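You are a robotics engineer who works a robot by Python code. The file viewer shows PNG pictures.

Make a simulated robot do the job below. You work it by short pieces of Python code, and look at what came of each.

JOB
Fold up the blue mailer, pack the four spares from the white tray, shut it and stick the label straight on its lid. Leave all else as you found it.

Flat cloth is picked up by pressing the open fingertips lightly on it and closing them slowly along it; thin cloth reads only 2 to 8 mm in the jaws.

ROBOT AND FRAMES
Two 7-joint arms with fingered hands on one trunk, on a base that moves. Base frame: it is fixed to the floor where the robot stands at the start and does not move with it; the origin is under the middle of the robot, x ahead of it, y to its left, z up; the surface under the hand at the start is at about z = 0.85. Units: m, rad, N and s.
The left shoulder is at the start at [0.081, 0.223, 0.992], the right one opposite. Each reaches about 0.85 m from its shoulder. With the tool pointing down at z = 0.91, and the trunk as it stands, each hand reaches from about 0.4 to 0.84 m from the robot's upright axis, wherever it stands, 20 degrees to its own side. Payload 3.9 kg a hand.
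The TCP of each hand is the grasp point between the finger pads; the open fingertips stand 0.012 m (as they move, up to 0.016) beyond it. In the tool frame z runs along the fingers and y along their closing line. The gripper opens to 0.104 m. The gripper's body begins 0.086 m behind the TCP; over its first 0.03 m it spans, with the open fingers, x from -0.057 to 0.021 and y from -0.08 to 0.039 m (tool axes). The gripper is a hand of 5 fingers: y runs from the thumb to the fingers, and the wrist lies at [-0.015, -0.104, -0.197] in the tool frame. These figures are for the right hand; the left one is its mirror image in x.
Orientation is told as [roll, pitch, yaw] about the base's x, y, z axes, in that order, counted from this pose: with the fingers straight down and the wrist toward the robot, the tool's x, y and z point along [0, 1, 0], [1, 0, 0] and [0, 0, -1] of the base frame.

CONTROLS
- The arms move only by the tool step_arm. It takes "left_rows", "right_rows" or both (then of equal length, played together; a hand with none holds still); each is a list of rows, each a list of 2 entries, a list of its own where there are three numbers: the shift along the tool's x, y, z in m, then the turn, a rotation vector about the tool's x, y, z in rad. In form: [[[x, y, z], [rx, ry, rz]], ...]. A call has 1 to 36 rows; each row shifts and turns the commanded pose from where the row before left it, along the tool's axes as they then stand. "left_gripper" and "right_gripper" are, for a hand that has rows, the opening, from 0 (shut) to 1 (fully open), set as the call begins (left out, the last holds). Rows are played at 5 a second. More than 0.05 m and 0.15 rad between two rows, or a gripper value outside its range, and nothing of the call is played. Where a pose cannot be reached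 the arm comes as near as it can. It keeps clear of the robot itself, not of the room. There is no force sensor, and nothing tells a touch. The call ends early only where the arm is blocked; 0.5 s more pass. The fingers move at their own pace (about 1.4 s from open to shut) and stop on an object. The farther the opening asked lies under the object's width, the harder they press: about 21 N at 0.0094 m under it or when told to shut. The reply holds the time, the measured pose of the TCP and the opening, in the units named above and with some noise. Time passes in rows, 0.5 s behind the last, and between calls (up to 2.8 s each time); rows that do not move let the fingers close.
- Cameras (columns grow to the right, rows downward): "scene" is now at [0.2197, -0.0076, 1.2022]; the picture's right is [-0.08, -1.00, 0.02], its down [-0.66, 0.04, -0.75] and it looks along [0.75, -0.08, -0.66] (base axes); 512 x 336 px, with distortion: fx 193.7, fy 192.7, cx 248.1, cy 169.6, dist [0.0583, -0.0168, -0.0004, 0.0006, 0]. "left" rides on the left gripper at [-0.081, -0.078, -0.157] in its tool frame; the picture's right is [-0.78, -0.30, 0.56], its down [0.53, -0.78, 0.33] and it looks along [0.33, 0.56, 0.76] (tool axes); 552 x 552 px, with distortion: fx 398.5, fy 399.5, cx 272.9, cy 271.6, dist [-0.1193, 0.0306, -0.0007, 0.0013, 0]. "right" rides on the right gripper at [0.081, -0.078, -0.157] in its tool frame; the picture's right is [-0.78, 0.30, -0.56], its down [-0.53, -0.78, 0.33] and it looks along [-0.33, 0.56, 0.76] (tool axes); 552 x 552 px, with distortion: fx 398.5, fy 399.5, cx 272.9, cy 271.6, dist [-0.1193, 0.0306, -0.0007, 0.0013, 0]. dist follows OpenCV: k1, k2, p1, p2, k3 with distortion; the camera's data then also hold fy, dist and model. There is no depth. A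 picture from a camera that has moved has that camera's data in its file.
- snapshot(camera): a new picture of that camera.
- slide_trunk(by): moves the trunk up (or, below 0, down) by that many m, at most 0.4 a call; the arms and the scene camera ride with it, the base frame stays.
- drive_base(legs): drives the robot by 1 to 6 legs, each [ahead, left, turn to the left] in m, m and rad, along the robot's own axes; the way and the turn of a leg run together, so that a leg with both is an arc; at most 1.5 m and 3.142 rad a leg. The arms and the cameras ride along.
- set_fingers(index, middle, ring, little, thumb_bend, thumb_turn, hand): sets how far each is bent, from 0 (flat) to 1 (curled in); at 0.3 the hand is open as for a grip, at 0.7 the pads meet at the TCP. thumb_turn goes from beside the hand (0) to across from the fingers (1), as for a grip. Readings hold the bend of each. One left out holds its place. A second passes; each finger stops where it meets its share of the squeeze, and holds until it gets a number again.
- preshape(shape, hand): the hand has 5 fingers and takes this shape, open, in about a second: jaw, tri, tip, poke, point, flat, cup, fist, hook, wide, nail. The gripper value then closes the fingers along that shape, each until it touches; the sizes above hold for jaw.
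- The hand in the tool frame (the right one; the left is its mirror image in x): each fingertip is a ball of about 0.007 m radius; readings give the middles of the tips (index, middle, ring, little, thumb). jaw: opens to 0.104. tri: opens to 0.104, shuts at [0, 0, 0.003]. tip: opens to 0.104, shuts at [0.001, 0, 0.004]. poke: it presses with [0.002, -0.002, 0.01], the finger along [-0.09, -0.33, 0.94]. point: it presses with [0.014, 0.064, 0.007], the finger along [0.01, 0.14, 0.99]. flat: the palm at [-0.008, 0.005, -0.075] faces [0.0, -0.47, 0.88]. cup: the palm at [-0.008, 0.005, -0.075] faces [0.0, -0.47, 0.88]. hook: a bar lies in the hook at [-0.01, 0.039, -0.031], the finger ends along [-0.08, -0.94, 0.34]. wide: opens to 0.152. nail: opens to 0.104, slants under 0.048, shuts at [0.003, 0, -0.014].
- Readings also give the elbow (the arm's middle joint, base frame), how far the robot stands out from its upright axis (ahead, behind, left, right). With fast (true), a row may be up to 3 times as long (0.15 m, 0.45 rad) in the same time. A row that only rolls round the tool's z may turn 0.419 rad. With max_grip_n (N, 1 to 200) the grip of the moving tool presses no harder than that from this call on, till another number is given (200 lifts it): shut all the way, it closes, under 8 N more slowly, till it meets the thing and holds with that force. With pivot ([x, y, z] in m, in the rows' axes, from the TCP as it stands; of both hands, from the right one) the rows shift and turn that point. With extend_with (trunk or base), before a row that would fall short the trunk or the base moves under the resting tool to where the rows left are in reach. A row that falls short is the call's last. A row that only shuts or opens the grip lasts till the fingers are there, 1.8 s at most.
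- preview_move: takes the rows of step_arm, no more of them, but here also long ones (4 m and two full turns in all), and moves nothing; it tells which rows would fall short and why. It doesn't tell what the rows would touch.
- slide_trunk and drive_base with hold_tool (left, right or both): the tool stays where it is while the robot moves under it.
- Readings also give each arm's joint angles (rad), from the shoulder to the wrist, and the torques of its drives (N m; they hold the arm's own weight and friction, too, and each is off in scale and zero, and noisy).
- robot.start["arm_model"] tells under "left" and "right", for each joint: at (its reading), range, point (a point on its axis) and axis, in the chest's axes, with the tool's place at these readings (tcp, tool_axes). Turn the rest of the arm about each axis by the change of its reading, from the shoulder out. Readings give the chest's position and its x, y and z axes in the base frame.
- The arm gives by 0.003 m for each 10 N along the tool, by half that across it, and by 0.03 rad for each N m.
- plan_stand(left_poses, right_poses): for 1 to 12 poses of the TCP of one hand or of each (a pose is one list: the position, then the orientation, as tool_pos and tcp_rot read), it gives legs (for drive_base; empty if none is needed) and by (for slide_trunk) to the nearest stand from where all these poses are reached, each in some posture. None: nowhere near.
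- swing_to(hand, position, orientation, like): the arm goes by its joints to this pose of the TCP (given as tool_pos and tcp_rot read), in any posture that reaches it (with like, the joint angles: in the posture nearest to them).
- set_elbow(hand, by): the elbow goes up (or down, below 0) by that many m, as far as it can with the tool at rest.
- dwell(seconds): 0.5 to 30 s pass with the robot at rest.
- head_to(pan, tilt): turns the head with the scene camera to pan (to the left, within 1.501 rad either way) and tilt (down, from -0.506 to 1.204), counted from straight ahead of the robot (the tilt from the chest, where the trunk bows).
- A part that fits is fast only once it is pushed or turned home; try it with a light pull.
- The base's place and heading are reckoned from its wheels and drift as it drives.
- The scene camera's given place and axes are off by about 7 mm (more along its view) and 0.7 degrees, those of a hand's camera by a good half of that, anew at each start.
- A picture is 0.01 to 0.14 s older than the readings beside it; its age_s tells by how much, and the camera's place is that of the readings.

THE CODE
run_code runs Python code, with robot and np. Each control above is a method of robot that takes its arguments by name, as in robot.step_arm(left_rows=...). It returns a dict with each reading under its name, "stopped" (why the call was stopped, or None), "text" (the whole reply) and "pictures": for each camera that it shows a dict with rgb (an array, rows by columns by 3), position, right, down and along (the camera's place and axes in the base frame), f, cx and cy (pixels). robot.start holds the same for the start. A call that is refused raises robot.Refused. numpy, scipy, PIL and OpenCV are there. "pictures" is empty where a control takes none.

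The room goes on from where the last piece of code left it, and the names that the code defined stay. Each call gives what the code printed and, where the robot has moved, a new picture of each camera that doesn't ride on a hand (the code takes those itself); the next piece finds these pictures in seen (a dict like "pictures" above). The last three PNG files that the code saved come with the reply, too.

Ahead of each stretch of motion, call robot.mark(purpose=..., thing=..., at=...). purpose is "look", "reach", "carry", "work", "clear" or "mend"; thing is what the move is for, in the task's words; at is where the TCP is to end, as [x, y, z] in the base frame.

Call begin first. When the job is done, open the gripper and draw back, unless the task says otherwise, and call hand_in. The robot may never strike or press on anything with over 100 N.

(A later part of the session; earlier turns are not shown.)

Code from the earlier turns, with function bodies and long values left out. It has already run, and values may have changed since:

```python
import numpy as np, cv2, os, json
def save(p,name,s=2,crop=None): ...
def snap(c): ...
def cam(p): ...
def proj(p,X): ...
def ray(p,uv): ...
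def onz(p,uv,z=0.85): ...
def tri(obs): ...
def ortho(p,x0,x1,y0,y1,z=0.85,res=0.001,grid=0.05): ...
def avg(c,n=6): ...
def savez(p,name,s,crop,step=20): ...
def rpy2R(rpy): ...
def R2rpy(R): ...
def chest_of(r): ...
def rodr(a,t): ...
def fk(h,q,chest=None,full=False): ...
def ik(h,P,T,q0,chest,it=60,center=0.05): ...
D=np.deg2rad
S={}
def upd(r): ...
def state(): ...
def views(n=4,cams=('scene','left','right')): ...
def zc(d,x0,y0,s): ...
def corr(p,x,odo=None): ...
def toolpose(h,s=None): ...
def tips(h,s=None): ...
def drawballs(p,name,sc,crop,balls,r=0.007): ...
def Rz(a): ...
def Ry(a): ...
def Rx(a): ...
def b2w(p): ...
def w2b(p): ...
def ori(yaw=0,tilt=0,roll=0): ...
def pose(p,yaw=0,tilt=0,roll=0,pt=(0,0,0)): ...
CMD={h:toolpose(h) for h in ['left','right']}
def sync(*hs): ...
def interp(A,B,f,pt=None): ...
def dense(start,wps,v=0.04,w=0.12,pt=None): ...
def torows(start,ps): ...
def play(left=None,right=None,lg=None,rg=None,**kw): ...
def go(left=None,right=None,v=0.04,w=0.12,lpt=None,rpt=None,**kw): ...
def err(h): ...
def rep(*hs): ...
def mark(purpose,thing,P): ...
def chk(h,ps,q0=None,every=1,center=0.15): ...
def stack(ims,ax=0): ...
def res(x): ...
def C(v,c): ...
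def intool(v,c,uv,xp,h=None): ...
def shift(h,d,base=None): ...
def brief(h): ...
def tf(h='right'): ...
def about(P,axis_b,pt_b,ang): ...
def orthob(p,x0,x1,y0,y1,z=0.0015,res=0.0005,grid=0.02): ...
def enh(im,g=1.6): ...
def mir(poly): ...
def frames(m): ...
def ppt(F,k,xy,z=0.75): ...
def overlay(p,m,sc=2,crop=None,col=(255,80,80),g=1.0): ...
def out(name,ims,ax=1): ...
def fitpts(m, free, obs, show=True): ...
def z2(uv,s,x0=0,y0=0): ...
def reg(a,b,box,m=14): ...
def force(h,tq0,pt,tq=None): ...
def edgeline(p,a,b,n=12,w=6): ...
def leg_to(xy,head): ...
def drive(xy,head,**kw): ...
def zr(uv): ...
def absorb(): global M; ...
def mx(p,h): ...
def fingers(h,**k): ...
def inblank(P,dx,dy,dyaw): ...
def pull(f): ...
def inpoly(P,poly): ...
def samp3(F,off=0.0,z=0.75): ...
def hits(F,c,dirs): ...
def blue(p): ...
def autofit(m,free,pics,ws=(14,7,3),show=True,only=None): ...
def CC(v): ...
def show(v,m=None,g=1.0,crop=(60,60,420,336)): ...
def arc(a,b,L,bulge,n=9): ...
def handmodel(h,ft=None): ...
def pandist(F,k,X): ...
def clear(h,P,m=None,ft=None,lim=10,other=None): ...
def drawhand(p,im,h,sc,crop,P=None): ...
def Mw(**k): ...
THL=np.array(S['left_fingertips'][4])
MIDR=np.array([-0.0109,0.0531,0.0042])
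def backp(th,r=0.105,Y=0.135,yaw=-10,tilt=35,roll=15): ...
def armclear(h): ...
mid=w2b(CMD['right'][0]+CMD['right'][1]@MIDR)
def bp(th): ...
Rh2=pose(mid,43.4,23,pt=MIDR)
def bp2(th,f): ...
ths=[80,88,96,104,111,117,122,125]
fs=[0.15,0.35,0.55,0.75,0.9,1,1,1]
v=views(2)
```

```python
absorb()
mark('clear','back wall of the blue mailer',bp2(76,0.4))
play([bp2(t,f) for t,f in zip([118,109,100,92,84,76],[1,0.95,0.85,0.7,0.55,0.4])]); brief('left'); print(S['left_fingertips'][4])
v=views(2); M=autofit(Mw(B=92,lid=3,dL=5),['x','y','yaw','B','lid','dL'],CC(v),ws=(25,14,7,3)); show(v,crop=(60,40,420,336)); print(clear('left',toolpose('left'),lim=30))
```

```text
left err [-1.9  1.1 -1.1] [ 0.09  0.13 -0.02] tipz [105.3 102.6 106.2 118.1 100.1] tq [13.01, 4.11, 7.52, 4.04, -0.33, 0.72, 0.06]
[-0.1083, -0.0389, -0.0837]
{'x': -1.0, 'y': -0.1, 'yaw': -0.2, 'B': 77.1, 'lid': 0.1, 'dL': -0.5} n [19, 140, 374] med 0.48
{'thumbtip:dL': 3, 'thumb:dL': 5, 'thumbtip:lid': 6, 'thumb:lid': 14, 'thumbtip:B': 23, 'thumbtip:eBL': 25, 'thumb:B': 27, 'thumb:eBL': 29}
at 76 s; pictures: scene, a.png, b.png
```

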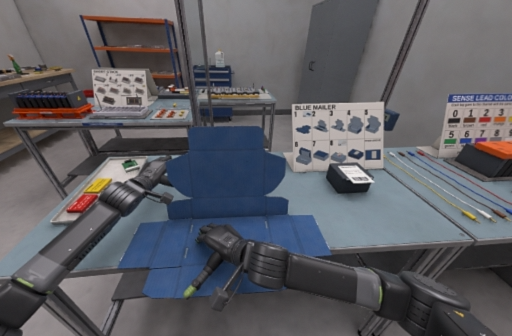

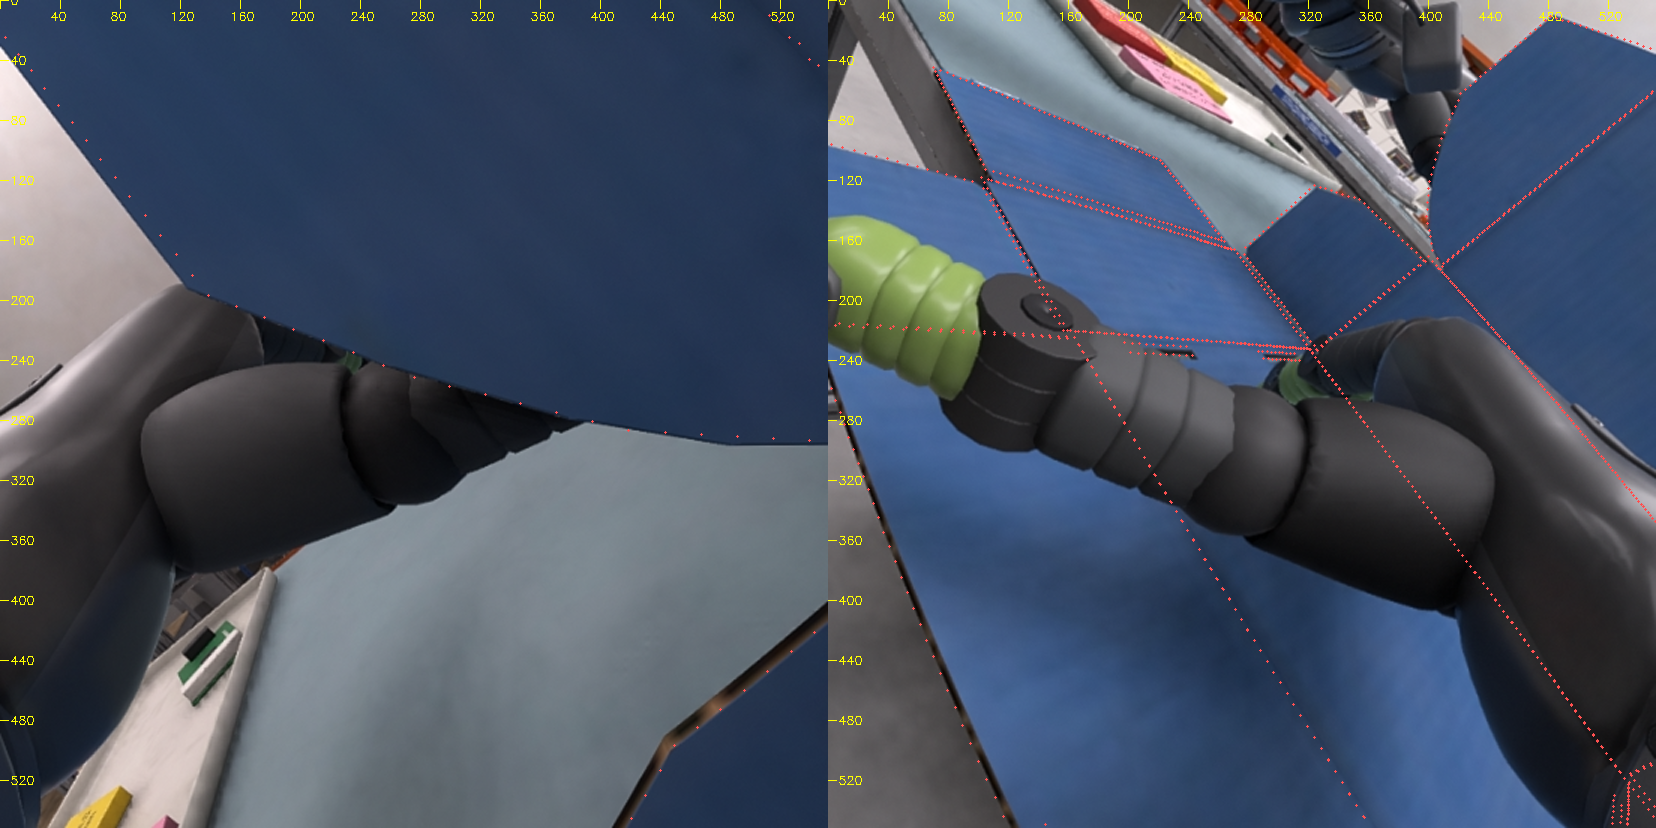

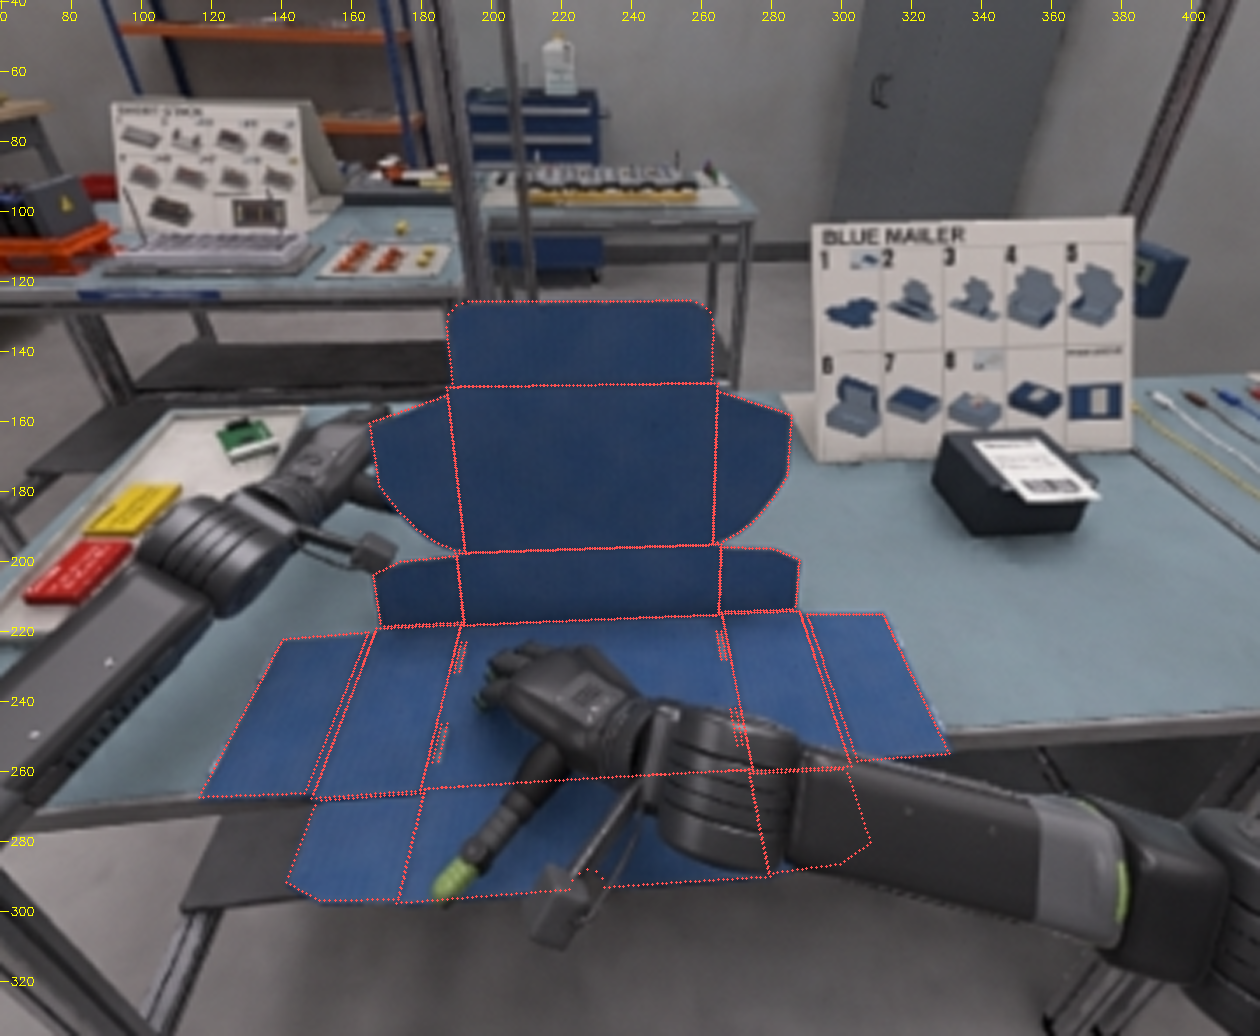

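```python
absorb()
mark('clear','back wall of the blue mailer',bp2(56,0))
play([bp2(t,f) for t,f in zip([70,63,56],[0.25,0.1,0.0])]); brief('left'); print(S['left_fingertips'][4])
v=views(2); M=autofit(Mw(B=66,lid=0,dL=0),['x','y','yaw','B','lid','dL'],CC(v),ws=(25,14,7,3)); show(v,crop=(60,40,420,336)); print(clear('left',toolpose('left'),lim=30))
```

```text
left err [-1.9  0.5 -0.5] [ 0.24  0.11 -0.13] tipz [68.4 66.3 70.6 84.3 82.2] tq [13.59, 3.71, 7.07, 4.43, -0.36, 0.7, 0.24]
[-0.1083, -0.0389, -0.0837]
{'x': 0.2, 'y': -0.3, 'yaw': -0.0, 'B': 74.8, 'lid': 3.6, 'dL': 0.1} n [0, 139, 374] med 0.35
{'camera:dL': 18}
at 77 s; pictures: scene, a.png, b.png
```

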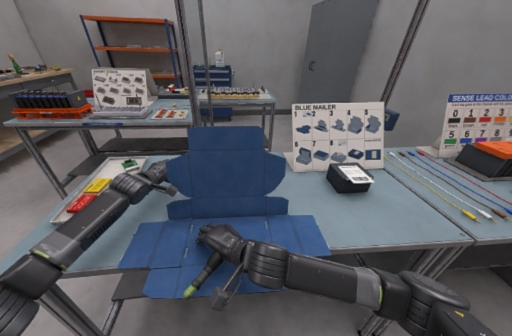

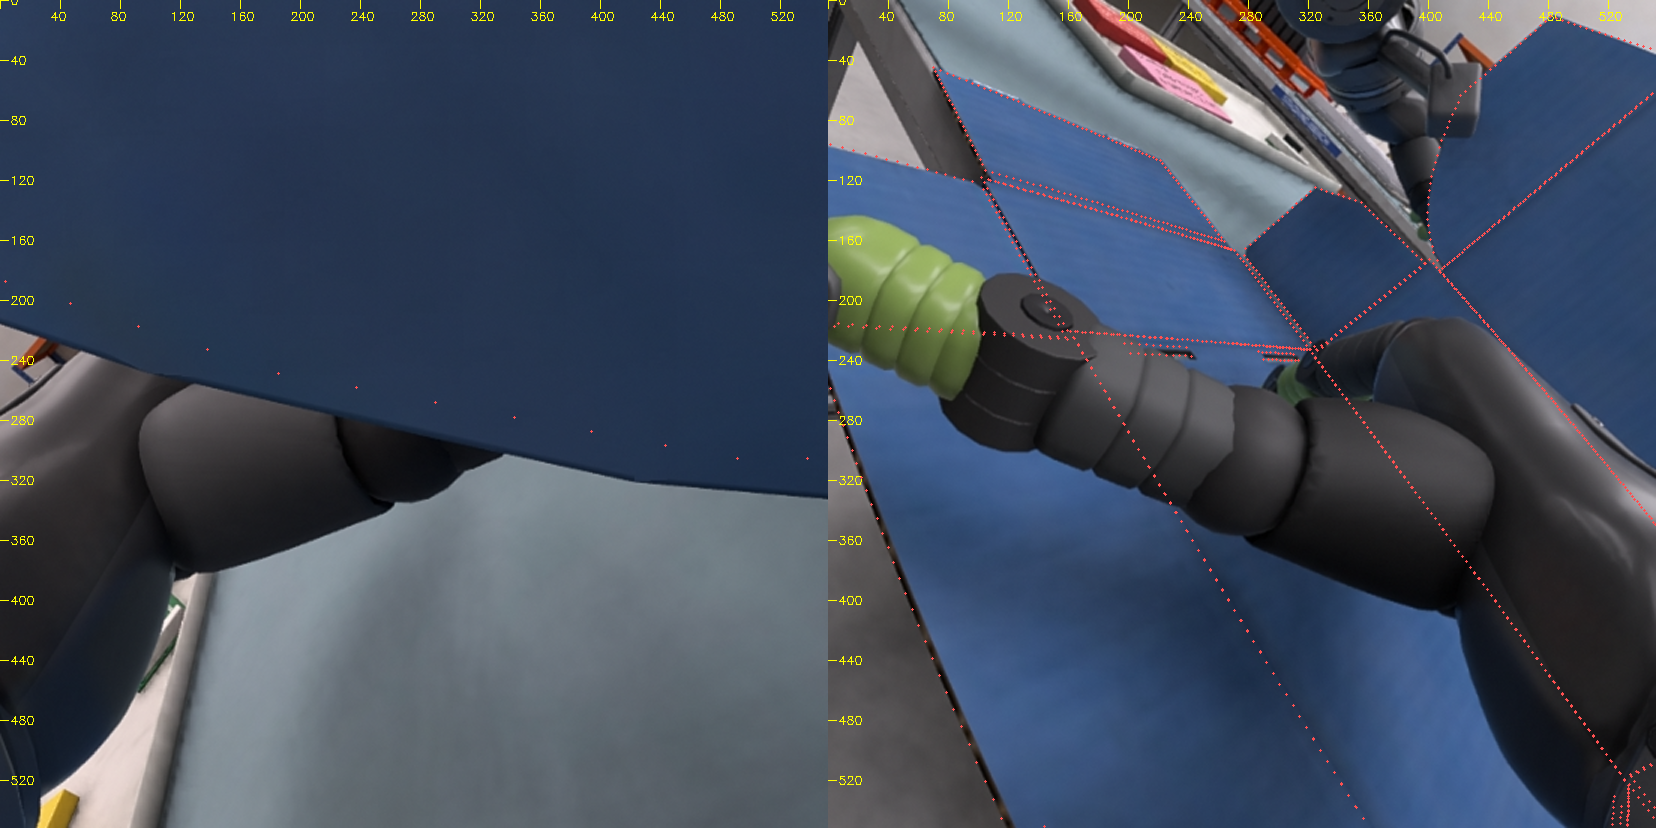

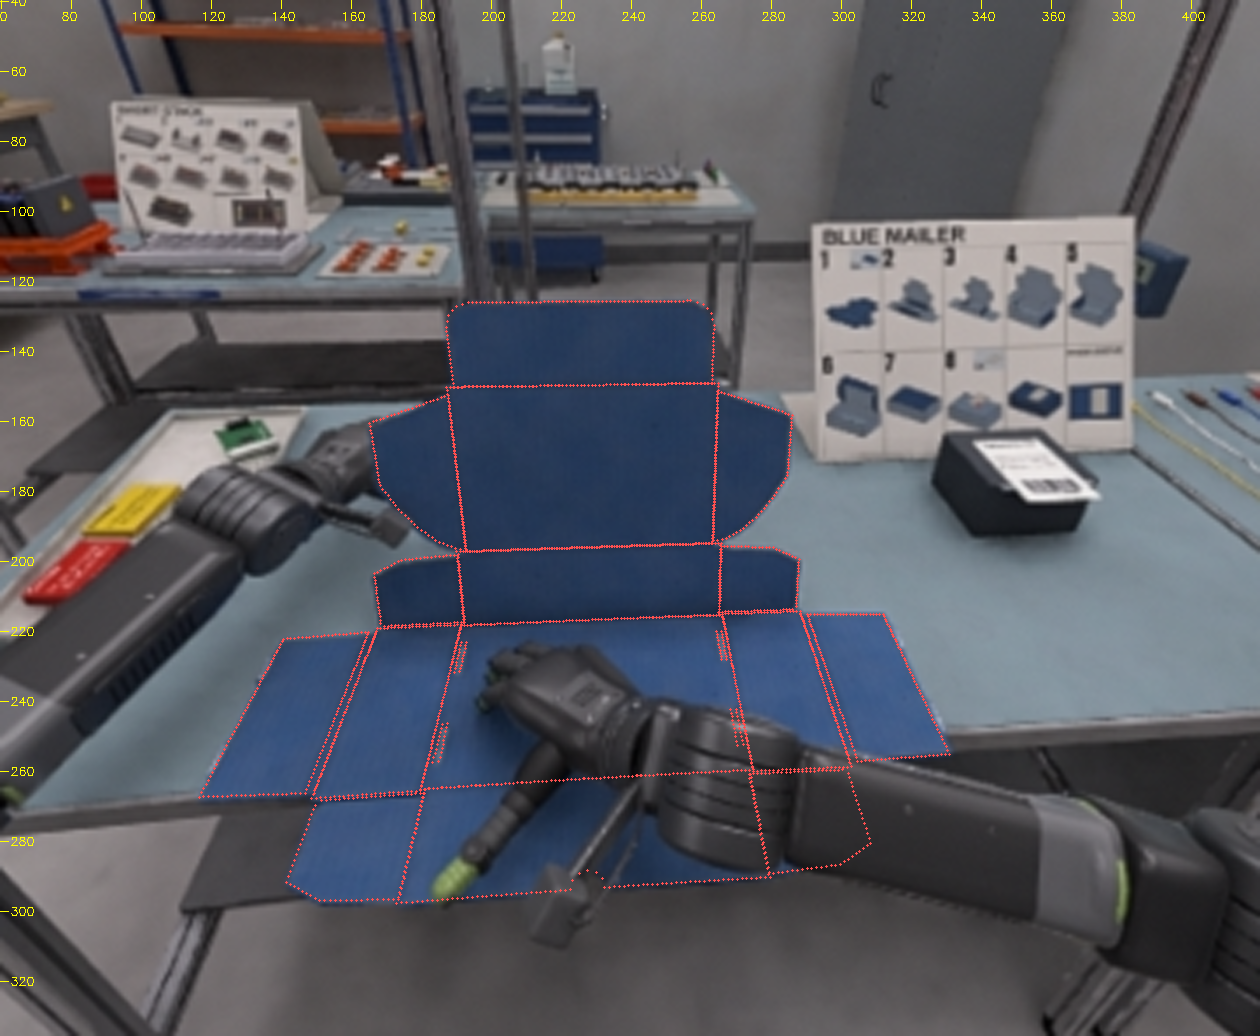

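```python
absorb(); M.update(B=76,lid=1.5,dL=0)
mid=w2b(CMD['right'][0]+CMD['right'][1]@MIDR); print(mid)
for X,yw,tl in ((mid[0],43.4,23),(mid[0],43.4,32),(-0.02,43,28),(-0.02,30,28)):
    Rh3=pose([X,mid[1],mid[2]],yw,tl,pt=MIDR)
    print(X,yw,tl,{k:d for k,d in clear('right',Rh3,Mw(B=139,lid=4),lim=20).items() if 'tip' not in k and not k.endswith('table')}); chk('right',[Rh3])
for tl in (55,62):
    P=backp(140,r=0.107,Y=0.12,yaw=-14.5,tilt=tl,roll=4); print(clear('left',P,Mw(B=138,lid=4,dL=5),lim=25,other=Rh3)); chk('left',[P],center=0.05)
```

```text
[1.30511166e-05 7.78426069e-02 1.00000000e-03]
1.3051116583152663e-05 43.4 23 {'wrist:tuck': -9, 'palm:lid': -6, 'little:lid': 0, 'index:base': 2, 'wrist:lid': 2, 'middle:base': 3, 'ring:lid': 3, 'ring:base': 7, 'middle:lid': 8, 'little:B': 10, 'wrist:dR': 15, 'ring:B': 17, 'index:lid': 18, 'cuff:lid': 19, 'cuff:tuck': 19}
0 [ 0.99  0.46 -1.24  2.01  0.33 -0.98  0.79] e 0.0000 m 0.50 elbow [-0.23 -0.37  0.07] wrist [-0.16 -0.08  0.12]
1.3051116583152663e-05 43.4 32 {'index:base': 1, 'middle:base': 2, 'ring:base': 6, 'palm:lid': 7, 'little:lid': 11, 'ring:lid': 14, 'little:B': 16, 'little:base': 18}
0 [ 0.85  0.49 -1.21  2.01  0.1  -0.81  0.84] e 0.0000 m 0.50 elbow [-0.25 -0.38  0.04] wrist [-0.17 -0.09  0.09]
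-0.02 43 28 {'index:base': 2, 'middle:base': 3, 'ring:base': 7, 'palm:lid': 13, 'little:base': 19, 'little:lid': 19}
0 [ 0.88  0.48 -1.23  2.08  0.15 -0.94  0.84] e 0.0000 m 0.43 elbow [-0.25 -0.38  0.04] wrist [-0.19 -0.08  0.1 ]
-0.02 30 28 {'index:base': 2, 'middle:base': 3, 'ring:base': 7, 'little:base': 19}
0 [ 0.81  0.34 -1.23  2.09 -0.1  -1.23  0.98] e 0.0000 m 0.43 elbow [-0.25 -0.33  0.02] wrist [-0.22 -0.04  0.1 ]
{'thumbtip:dL': 0, 'thumbtip:lid': 2, 'thumb:dL': 3, 'thumb:lid': 11, 'camera:dL': 11, 'thumbtip:B': 21, 'bracket:dL': 21, 'thumb:B': 23, 'thumbtip:eBL': 24, 'other thumbtip-index': 59}
0 [ 0.51  0.64 -0.45  1.82 -0.09 -0.4   0.78] e 0.0000 m 0.70 elbow [-0.36  0.39  0.01] wrist [-0.1   0.27  0.09]
{'thumbtip:dL': 0, 'thumbtip:lid': 2, 'thumb:dL': 3, 'thumb:lid': 11, 'camera:dL': 20, 'wrist:iL': 20, 'thumbtip:B': 22, 'thumb:B': 23, 'thumbtip:eBL': 24, 'wrist:table': 25, 'other thumbtip-index': 60}
0 [ 0.44  0.54 -0.34  1.79 -0.21 -0.26  0.78] e 0.0000 m 0.72 elbow [-0.37  0.37 -0.01] wrist [-0.1   0.27  0.08]
at 77 s; pictures: none, as the robot has not moved
```

```python
Rh3=pose([-0.02,0.078,0.001],40,30,pt=MIDR)
mark('work','back wall of the blue mailer',bp2(140,1))
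Rp=[shift('right',[-0.004,0,0.009]),interp(shift('right',[0,0,0.010]),shift('right',[0,0,0.010],Rh3),0.6,MIDR),shift('right',[0,0,0.008],Rh3),shift('right',[0,0,0.003],Rh3),Rh3]
ths=[60,65,70,74,78,86,95,104,113,121,128,134,138,140,140]; fs=[0.05,0.1,0.2,0.3,0.4,0.55,0.7,0.85,1,1.05,1.1,1.1,1.1,1.1,1.1]
play([bp2(t,f) for t,f in zip(ths,fs)],Rp); brief('left'); brief('right'); print(S['left_fingertips'][4])
v=views(2); mm=autofit(Mw(B=138,lid=3,dL=3),['x','y','yaw','B','lid','dL'],CC(v),ws=(25,14,7,3)); show(v,mm,crop=(60,40,420,336)); os.rename('b.png','c.png')
mark('clear','back wall of the blue mailer',bp2(74,0.4))
play([bp2(t,f) for t,f in zip([134,125,115,105,95,85,74],[1.1,1.05,1,0.9,0.75,0.6,0.4])]); brief('left')
v=views(2); M=autofit(Mw(B=87,lid=2,dL=0),['x','y','yaw','B','lid'],CC(v),ws=(25,14,7,3)); show(v,crop=(60,40,420,336)); print(clear('left',toolpose('left'),lim=30))
```

```text
left err [-0.1  1.6 -0.9] [0.07 0.24 0.37] tipz [113.1 109.6 111.9 120.1  81.2] tq [7.52, 6.47, 4.61, 6.47, -0.4, 0.59, -0.02]
right err [-0.9 -1.1  6.4] [ 0.87 -0.73  0.06] tipz [ 8.8  8.8 11.2 24.6 37.8] tq [7.57, 0.54, 3.46, 0.86, 0.17, -0.2, -0.42]
[-0.1082, -0.033, -0.0858]
{'x': -0.9, 'y': 0.8, 'yaw': -0.0, 'B': 135.4, 'lid': 2.1, 'dL': 6.8} n [54, 113, 531] med 0.5
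left err [-1.8  1.3 -0.5] [ 0.25 -0.09 -0.32] tipz [104.7 102.  105.7 117.6  99. ] tq [12.74, 4.98, 7.03, 4.66, -0.42, 0.64, 0.18]
{'x': -0.2, 'y': -0.9, 'yaw': 0.1, 'B': 93.4, 'lid': 1.3} n [0, 138, 368] med 0.51
{'camera:dL': 13, 'bracket:dL': 25}
at 83 s; pictures: scene, c.png, a.png, b.png
```

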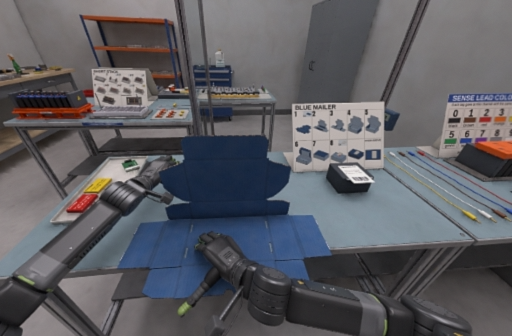

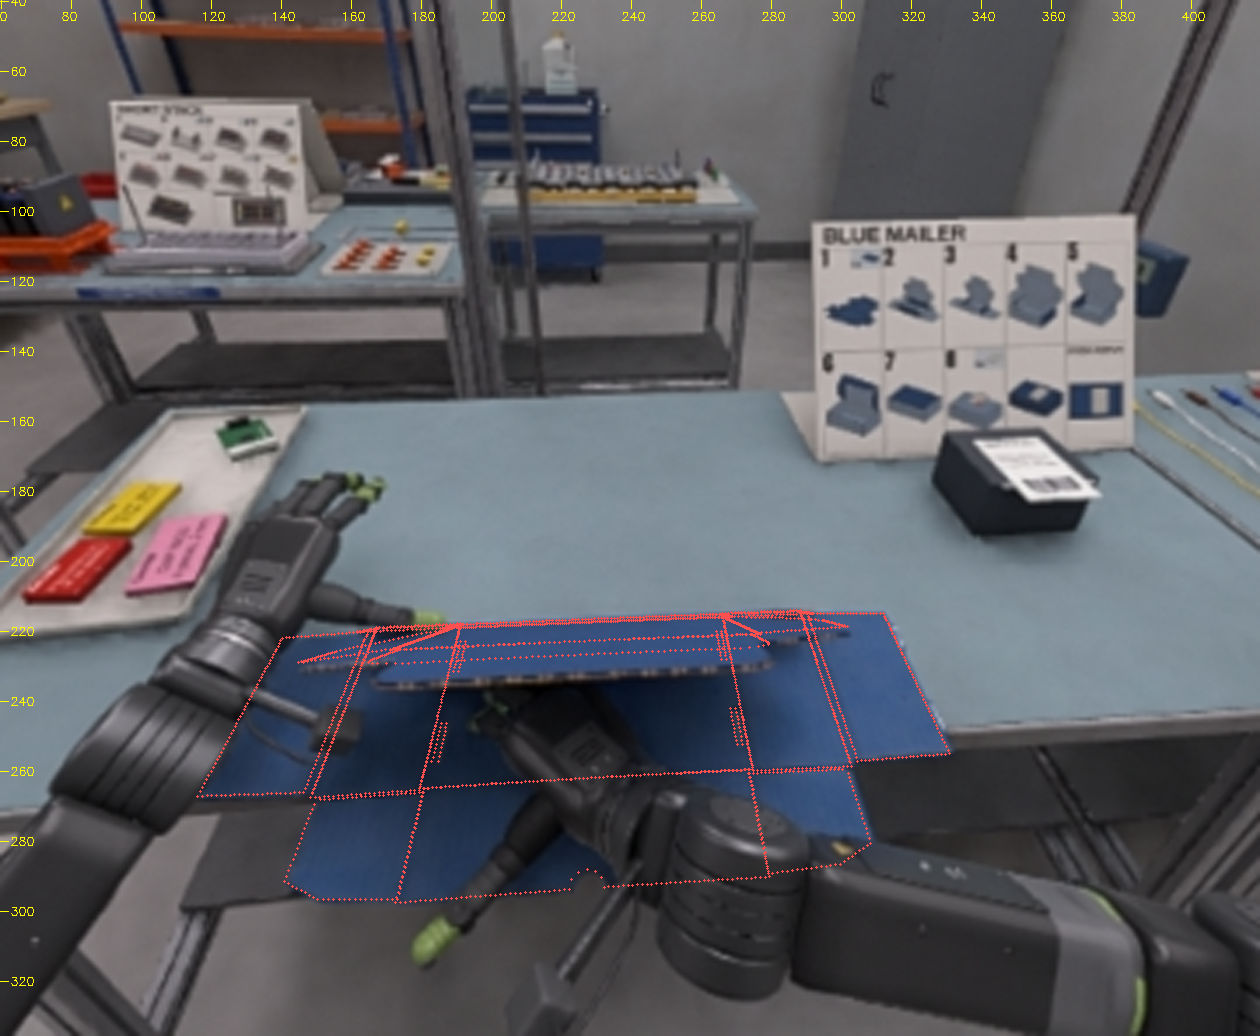

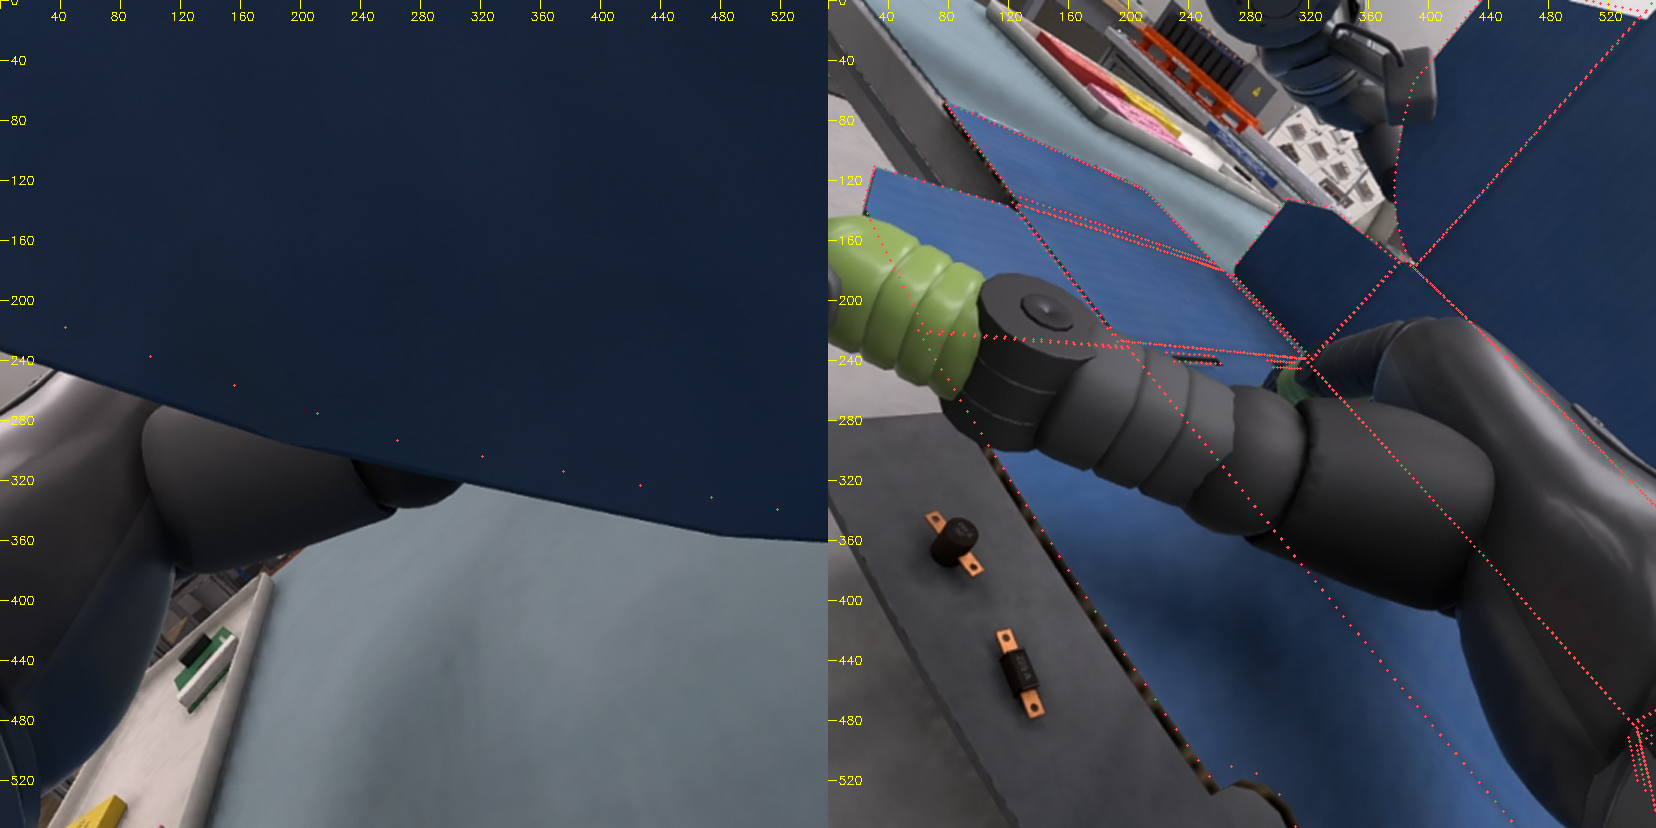

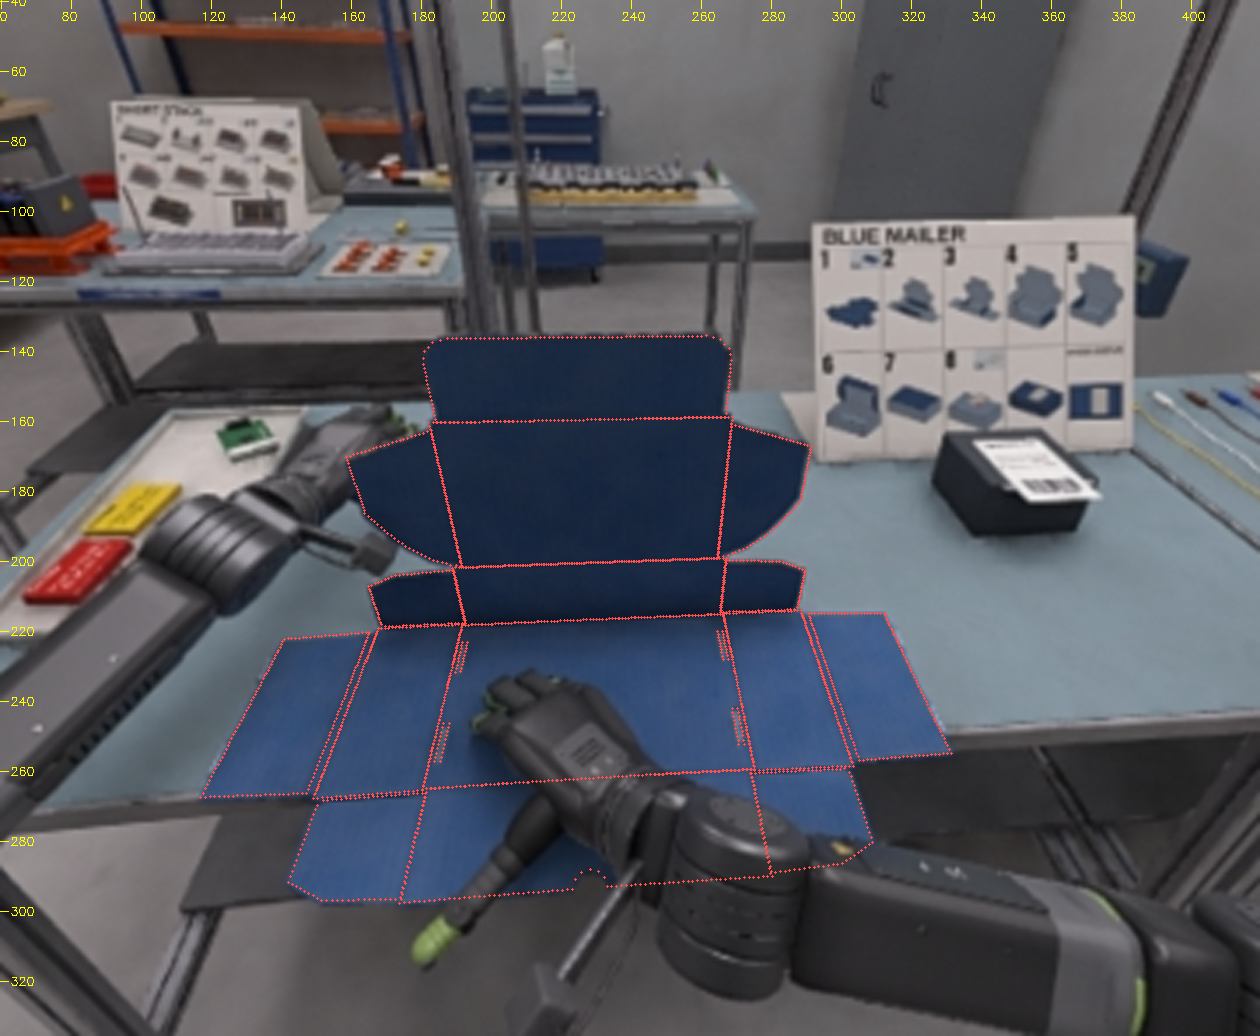

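```python
absorb()
def earp(e,sx,sy,pt,z=0.03,rho=0.055,off=0.0088,yaw=-12,tilt=42,roll=12,X0=0.078):
    t=D(e); return pose([sx*(X0-rho*np.sin(t)+off*np.cos(t)),sy*(0.120+rho*np.cos(t)+off*np.sin(t)),z],yaw,tilt,roll,pt=pt)
def pathclear(h,ps,ms,other=None,lim=8,ft=None):
    o={}
    for i,p in enumerate(ps):
        for k,d in clear(h,p,ms[i] if isinstance(ms,list) else ms,lim=lim,other=(other[i] if isinstance(other,dict) else other),ft=ft).items():
            kk='other' if k.startswith('other') else k
            if kk not in o or d<o[kk][0]: o[kk]=(d,i,k) if kk=='other' else (d,i)
    return dict(sorted(o.items(),key=lambda t:t[1][0]))
A=dense(CMD['left'],[pose([0.112,0.165,0.06],-12,42,10,pt=THL),earp(-10,1,1,THL)],v=0.03)
es=[5,22,40,58,76,94,110,124,134,138]
Bp=[earp(e,1,1,THL) for e in es]
print(pathclear('left',A,M,CMD['right'])); print(pathclear('left',Bp,[Mw(eBL=e) for e in es],CMD['right']))
print(pathclear('right',[CMD['right']]*len(es),[Mw(eBL=e) for e in es],lim=15))
chk('left',A+Bp,every=4,center=0.05);
```

```text
{'other': (99, 4, 'other camera-index')}
{'thumbtip:eBL': (0, 6), 'thumb:eBL': (4, 0), 'other': (10, 9, 'other camera-index')}
{'middletip:base': (-6, 0), 'indextip:base': (-6, 0), 'middletip:table': (-6, 0), 'indextip:table': (-6, 0), 'ringtip:base': (-3, 0), 'ringtip:table': (-2, 0), 'index:base': (2, 0), 'middle:base': (3, 0), 'index:table': (4, 0), 'middle:table': (5, 0), 'ring:base': (7, 0), 'ring:table': (8, 0), 'littletip:base': (10, 0), 'littletip:table': (12, 0)}
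0 [ 0.98  0.6  -0.74  1.36  0.33 -0.48  0.51] e 0.0000 m 1.00 elbow [-0.26  0.38  0.09] wrist [0.01 0.27 0.14]
4 [ 0.77  0.63 -0.6   1.44  0.08 -0.48  0.6 ] e 0.0000 m 1.03 elbow [-0.3   0.39  0.05] wrist [-0.02  0.3   0.09]
8 [ 0.59  0.68 -0.51  1.72 -0.   -0.6   0.66] e 0.0000 m 0.79 elbow [-0.35  0.4   0.03] wrist [-0.08  0.28  0.09]
12 [ 0.58  0.55 -0.54  1.78 -0.13 -0.72  0.66] e 0.0000 m 0.73 elbow [-0.34  0.37  0.01] wrist [-0.09  0.22  0.09]
14 [ 0.6   0.51 -0.56  1.76 -0.15 -0.73  0.66] e 0.0000 m 0.76 elbow [-0.33  0.36  0.01] wrist [-0.08  0.21  0.09]
at 83 s; pictures: none, as the robot has not moved
```

```python
def eb(e): return earp(e,1,1,THL,z=0.031,yaw=-12-max(0,e-60)*0.16,tilt=41,roll=12)
Bp=[eb(e) for e in es]
print(pathclear('left',Bp,[Mw(eBL=e) for e in es],CMD['right']))
mark('work','rear left ear of the blue mailer',Bp[-1])
play(A+Bp); brief('left'); print(S['left_fingertips'][4])
v=views(2); mm=autofit(Mw(eBL=135),['x','y','yaw','B','eBL'],CC(v)); show(v,mm,crop=(60,40,420,336))
```

```text
{'thumbtip:eBL': (-1, 8), 'thumb:eBL': (3, 9), 'other': (27, 9, 'other camera-index')}
left err [-0.5  1.5  0.6] [ 0.05  0.26 -0.27] tipz [46.4 45.4 50.9 64.4 31.2] tq [11.17, 5.69, 7.04, 5.22, -0.41, 0.59, 0.08]
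[-0.1067, -0.0388, -0.083]
{'x': 0.8, 'y': 1.5, 'yaw': -0.3, 'B': 90.0, 'eBL': 144.8} n [43, 151, 359] med 0.64
at 87 s; pictures: scene, a.png, b.png
```

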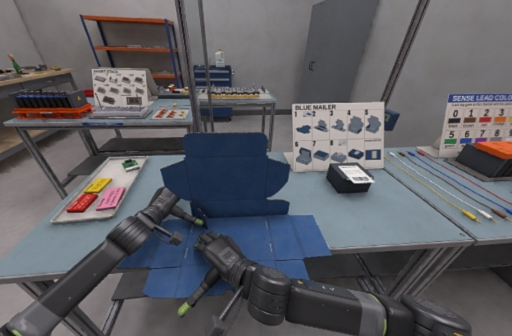

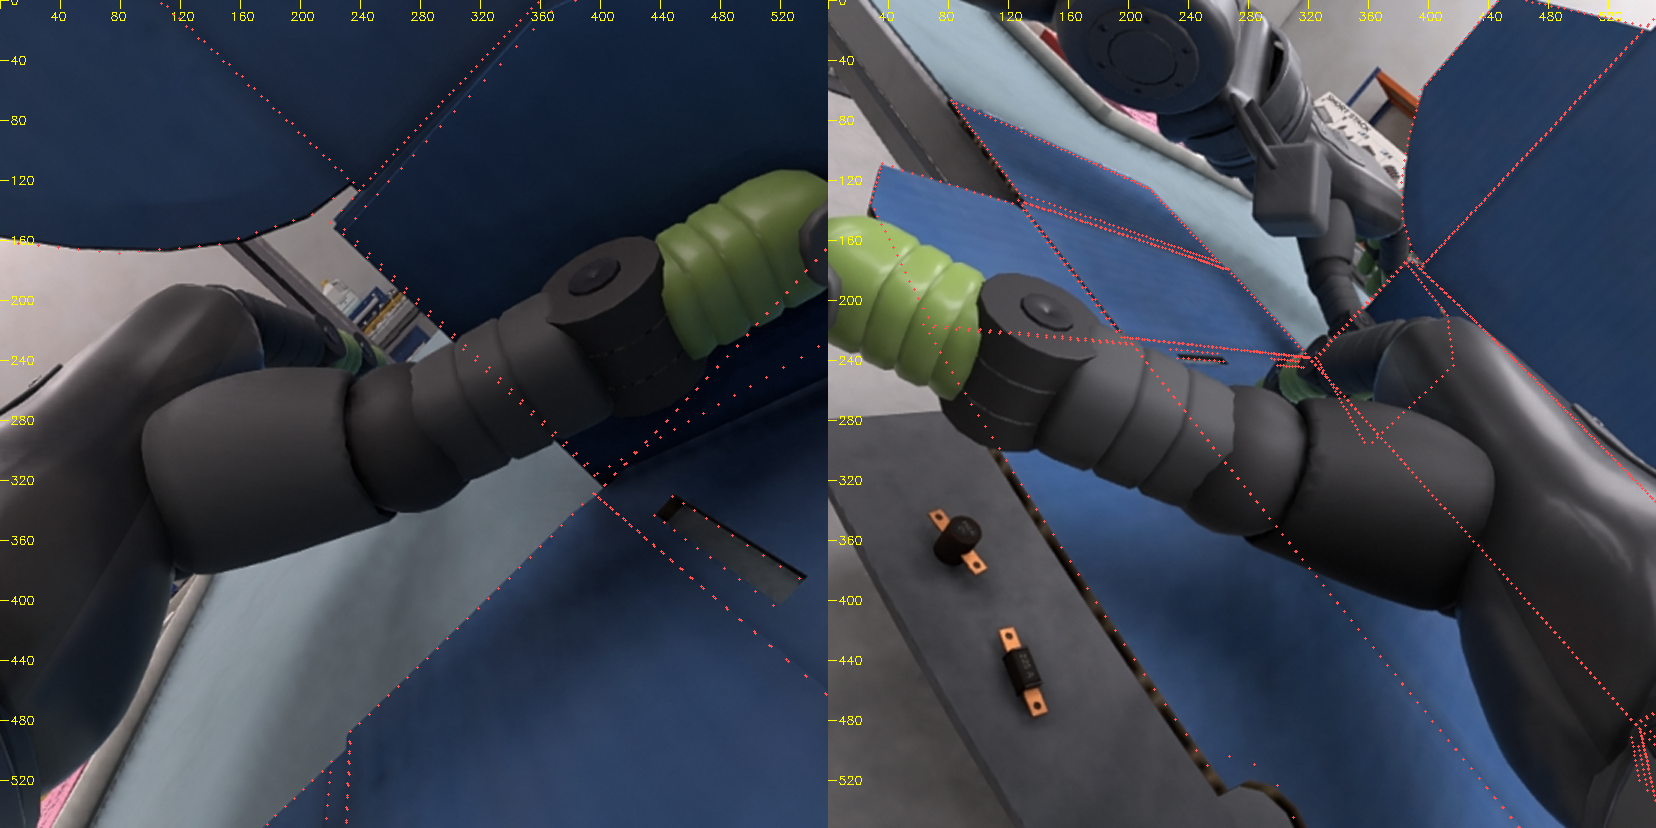

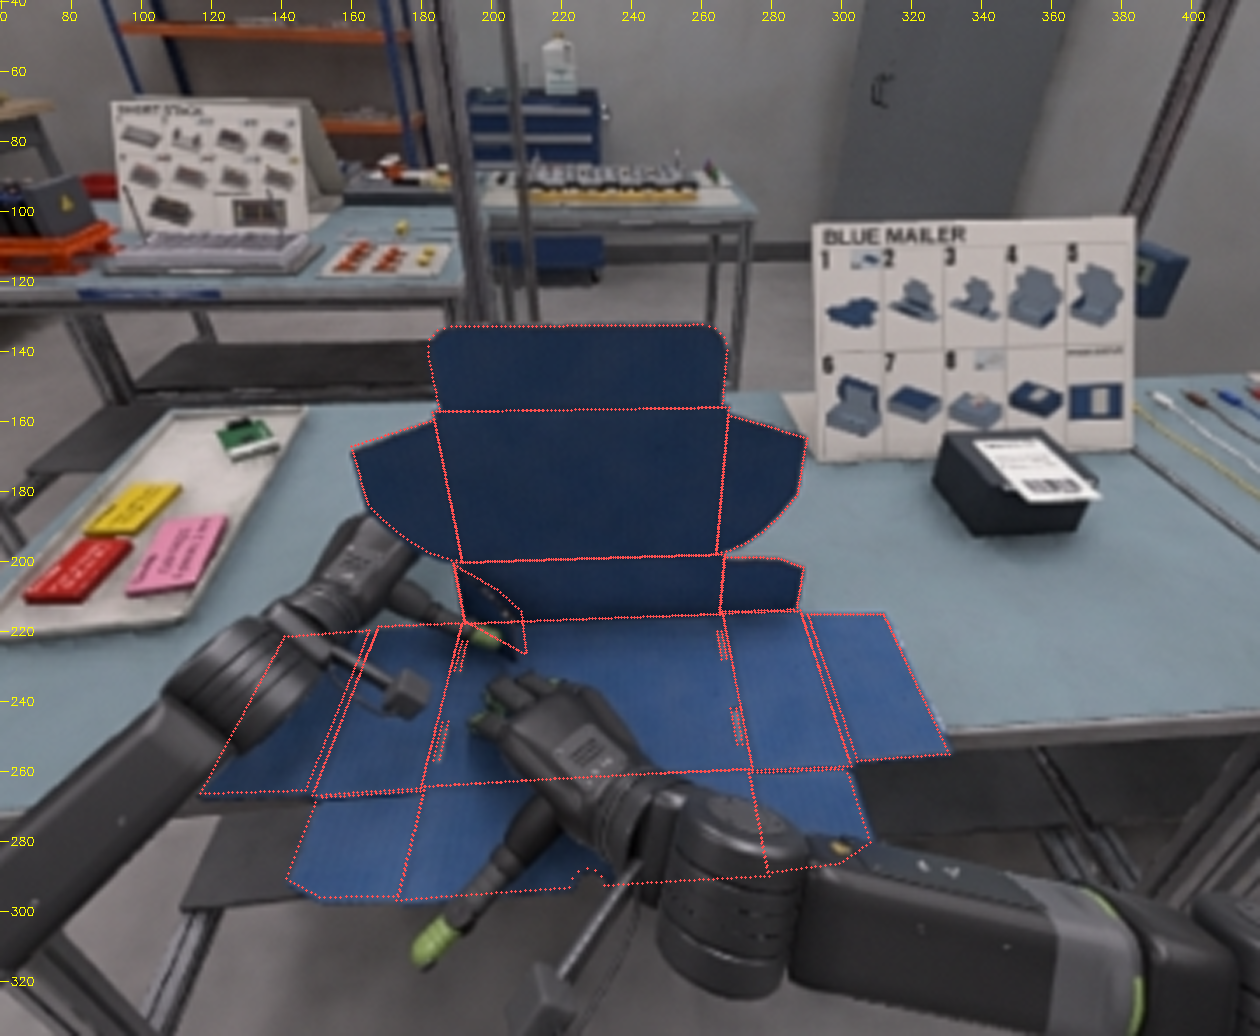

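```python
M.update(B=92.5,eBL=90)
RINGL=np.array([0.0278,0.0529,-0.0004])
def contact(h,P,nrm,m,keys,ft=None,gap=0):
    p,r,n=handmodel(h,ft); F=frames(m); nrm=np.array(nrm,float); X0=w2b(p@P[1].T+P[0])
    for d in np.arange(0.05,-0.03,-0.0005):
        if min((pandist(F,k,X0+nrm*d)-r*1000).min() for k in keys)<=gap: return shift(h,nrm*d,P),d
    return P,None
def frontp(th,Y=0.01,r=0.052):
    t=D(th); nrm=[-np.sin(t),0,-np.cos(t)]
    P=pose([-0.0795-r*np.cos(t),Y,r*np.sin(t)],-56+max(0,th-30)*0.1,46-max(0,th-40)*0.22,0,pt=RINGL)
    return contact('left',P,nrm,Mw(F=th),['F','eFL'])
thF=[0,12,26,40,55,70,85,100,113,124,132,136]
FP=[frontp(t) for t in thF]; print([round(d,4) for _,d in FP]); FP=[p for p,_ in FP]
for X,Y,yw,tl in ((0.012,0.03,72,0),(0.012,0.03,80,-5),(0.018,0.02,65,-5)):
    Rh4=pose([X,Y,0.001],yw,tl,pt=MIDR)
    print({k:d for k,d in pathclear('right',[Rh4]*len(thF),[Mw(F=t) for t in thF],lim=20).items() if not k.endswith(('table','base'))})
    print(pathclear('left',FP,[Mw(F=t) for t in thF],Rh4)); chk('right',[Rh4],center=0.05)
chk('left',FP,every=3,center=0.05);
```

```text
[np.float64(0.0495), np.float64(0.038), np.float64(0.031), np.float64(0.0235), np.float64(0.019), np.float64(0.016), np.float64(0.0135), np.float64(0.0105), np.float64(0.0075), np.float64(0.007), np.float64(0.007), np.float64(0.007)]
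{'thumb:F': (9, 6), 'index:F': (10, 11)}
{'palm:F': (0, 0), 'little:F': (0, 1), 'littletip:F': (0, 5), 'ringtip:F': (0, 8), 'ring:F': (3, 1), 'middletip:F': (4, 11), 'other': (8, 7, 'other index-thumb')}
0 [ 1.49  0.54 -1.48  1.66  1.5  -0.94 -0.15] e 0.0000 m 0.85 elbow [-0.18 -0.39  0.2 ] wrist [-0.03 -0.12  0.2 ]
{'index:F': (11, 11), 'thumb:F': (15, 6), 'wrist:lid': (16, 0), 'wrist:dR': (16, 0), 'wrist:tuck': (17, 0)}
{'palm:F': (0, 0), 'little:F': (0, 1), 'littletip:F': (0, 5), 'ringtip:F': (0, 8), 'ring:F': (3, 1), 'middletip:F': (4, 11), 'other': (20, 7, 'other index-thumbtip')}
0 [ 1.54  0.47 -1.49  1.54  1.64 -1.05 -0.36] e 0.0000 m 0.87 elbow [-0.17 -0.37  0.21] wrist [-0.01 -0.11  0.22]
{'thumb:F': (16, 7), 'index:F': (18, 11)}
{'palm:F': (0, 0), 'little:F': (0, 1), 'other': (0, 7, 'other index-thumbtip'), 'littletip:F': (0, 5), 'ringtip:F': (0, 8), 'ring:F': (3, 1), 'middletip:F': (4, 11)}
0 [ 1.47  0.51 -1.41  1.67  1.38 -1.09  0.04] e 0.0000 m 0.85 elbow [-0.17 -0.38  0.2 ] wrist [-0.04 -0.11  0.22]
0 [ 0.17  0.89 -0.9   2.13  0.08  0.03  0.49] e 0.0000 m 0.39 elbow [-0.46  0.45  0.04] wrist [-0.28  0.21 -0.03]
3 [ 0.21  0.96 -0.85  2.33  0.13 -0.15  0.54] e 0.0000 m 0.19 elbow [-0.45  0.46  0.05] wrist [-0.29  0.21  0.04]
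6 [ 0.55  0.95 -0.93  2.43  0.36 -0.57  0.58] e 0.0000 m 0.08 elbow [-0.39  0.46  0.07] wrist [-0.26  0.19  0.12]
9 [ 0.76  0.85 -0.98  2.35  0.53 -0.82  0.56] e 0.0000 m 0.16 elbow [-0.34  0.44  0.08] wrist [-0.22  0.17  0.15]
11 [ 0.8   0.81 -0.99  2.33  0.56 -0.89  0.56] e 0.0000 m 0.19 elbow [-0.33  0.43  0.08] wrist [-0.21  0.16  0.15]
at 87 s; pictures: none, as the robot has not moved
```

```python
Rh4=pose([0.012,0.03,0.001],80,-4,pt=MIDR)
def frontp(th,Y=0.012):
    t=D(th); nrm=[-np.sin(t),0,-np.cos(t)]; r=0.066-0.012*min(1,th/70)
    P=pose([-0.0795-r*np.cos(t),Y,r*np.sin(t)],-60+max(0,th-85)*0.12,50-max(0,th-50)*0.27,0,pt=RINGL)
    return contact('left',P,nrm,Mw(F=th),['F','eFL'])
FP=[frontp(t) for t in thF]; print([round(float(d),4) for _,d in FP]); FP=[p for p,_ in FP]
F0=shift('left',[0,0,-0.008],FP[0]); Fpre=shift('left',[-0.035,0.01,-0.002],F0)
A1=dense(CMD['left'],[shift('left',[-0.012,0.05,0.004]),shift('left',[-0.03,0.11,0.02])],v=0.03)
A2=dense(A1[-1],[pose([-0.10,0.16,0.06],-45,45,5,pt=RINGL),pose([-0.195,0.06,0.025],-60,50,0,pt=RINGL),Fpre,F0],v=0.04)
Rp=[CMD['right']]*2+dense(CMD['right'],[shift('right',[0,0,0.02]),shift('right',[0,0,0.025],Rh4),shift('right',[0,0,0.008],Rh4),Rh4+(0.004,)],pt=MIDR,w=0.1)
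Lp=A1+A2; n=max(len(Lp),len(Rp)); print(len(Lp),len(Rp))
oth={i:Rp[min(i,len(Rp)-1)] for i in range(n)}
print(pathclear('left',Lp[1:],M,{i:oth[i+1] for i in range(n-1)})); print(pathclear('right',Rp[3:-2],M))
print(pathclear('left',FP,[Mw(F=t) for t in thF],Rh4))
chk('left',Lp+FP,every=4,center=0.05)
def preview(left=None,right=None):
    ps={h:list(p) for h,p in (('left',left),('right',right)) if p}; n=max(len(p) for p in ps.values())
    for h in ps: ps[h]+=[ps[h][-1]]*(n-len(ps[h]))
    k=int(np.ceil(n/36)); idx=list(range(n-1,-1,-k))[::-1]
    print(robot.preview_move(**{h+'_rows':torows(CMD[h],[ps[h][i] for i in idx]) for h in ps})['text'].split('\nleft fingertips')[0].split('\nright fingertips')[0])
preview(Lp+FP,Rp)
```

```text
[0.037, 0.0325, 0.0275, 0.023, 0.0195, 0.0175, 0.016, 0.013, 0.0095, 0.007, 0.007, 0.007]
21 16
{'thumbtip:eBL': (7, 0), 'little:F': (7, 19), 'other': (63, 0, 'other thumbtip-index')}
{'indextip:base': (2, 10), 'middletip:base': (3, 10), 'indextip:table': (3, 10), 'middletip:table': (4, 10), 'ringtip:base': (5, 10), 'ringtip:table': (7, 10)}
{'little:F': (0, 0), 'littletip:F': (0, 5), 'ringtip:F': (0, 9), 'ring:F': (4, 0), 'palm:F': (6, 0), 'middletip:F': (6, 10), 'other': (16, 11, 'other littletip-index')}
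0 [ 0.75  0.68 -0.71  1.65  0.2  -0.48  0.55] e 0.0000 m 0.86 elbow [-0.32  0.4   0.05] wrist [-0.06  0.26  0.09]
4 [ 0.74  0.95 -0.73  1.69  0.4  -0.34  0.55] e 0.0000 m 0.82 elbow [-0.36  0.46  0.1 ] wrist [-0.08  0.34  0.11]
8 [ 0.29  1.15 -0.49  2.09  0.29 -0.22  0.69] e 0.0000 m 0.42 elbow [-0.45  0.5   0.11] wrist [-0.19  0.33  0.1 ]
12 [-0.38  1.19 -0.06  2.38  0.15 -0.03  0.71] e 0.0000 m 0.13 elbow [-0.53  0.5   0.13] wrist [-0.3   0.32  0.09]
16 [-0.22  1.16 -0.52  2.37  0.02  0.21  0.62] e 0.0000 m 0.15 elbow [-0.52  0.5   0.11] wrist [-0.33  0.27  0.03]
20 [ 0.14  0.91 -0.88  2.08 -0.09  0.19  0.65] e 0.0000 m 0.43 elbow [-0.47  0.45  0.04] wrist [-0.28  0.22 -0.04]
24 [ 0.27  1.01 -0.9   2.26 -0.03  0.05  0.74] e 0.0000 m 0.25 elbow [-0.45  0.47  0.07] wrist [-0.28  0.22  0.03]
28 [ 1.1   1.08 -1.45  2.31  0.32 -0.26  0.83] e 0.0000 m 0.20 elbow [-0.35  0.49  0.16] wrist [-0.22  0.21  0.12]
32 [ 1.27  0.98 -1.51  2.25  0.61 -0.48  0.69] e 0.0000 m 0.27 elbow [-0.31  0.47  0.18] wrist [-0.19  0.19  0.15]
every row is in reach
at 87 s; pictures: scene
```

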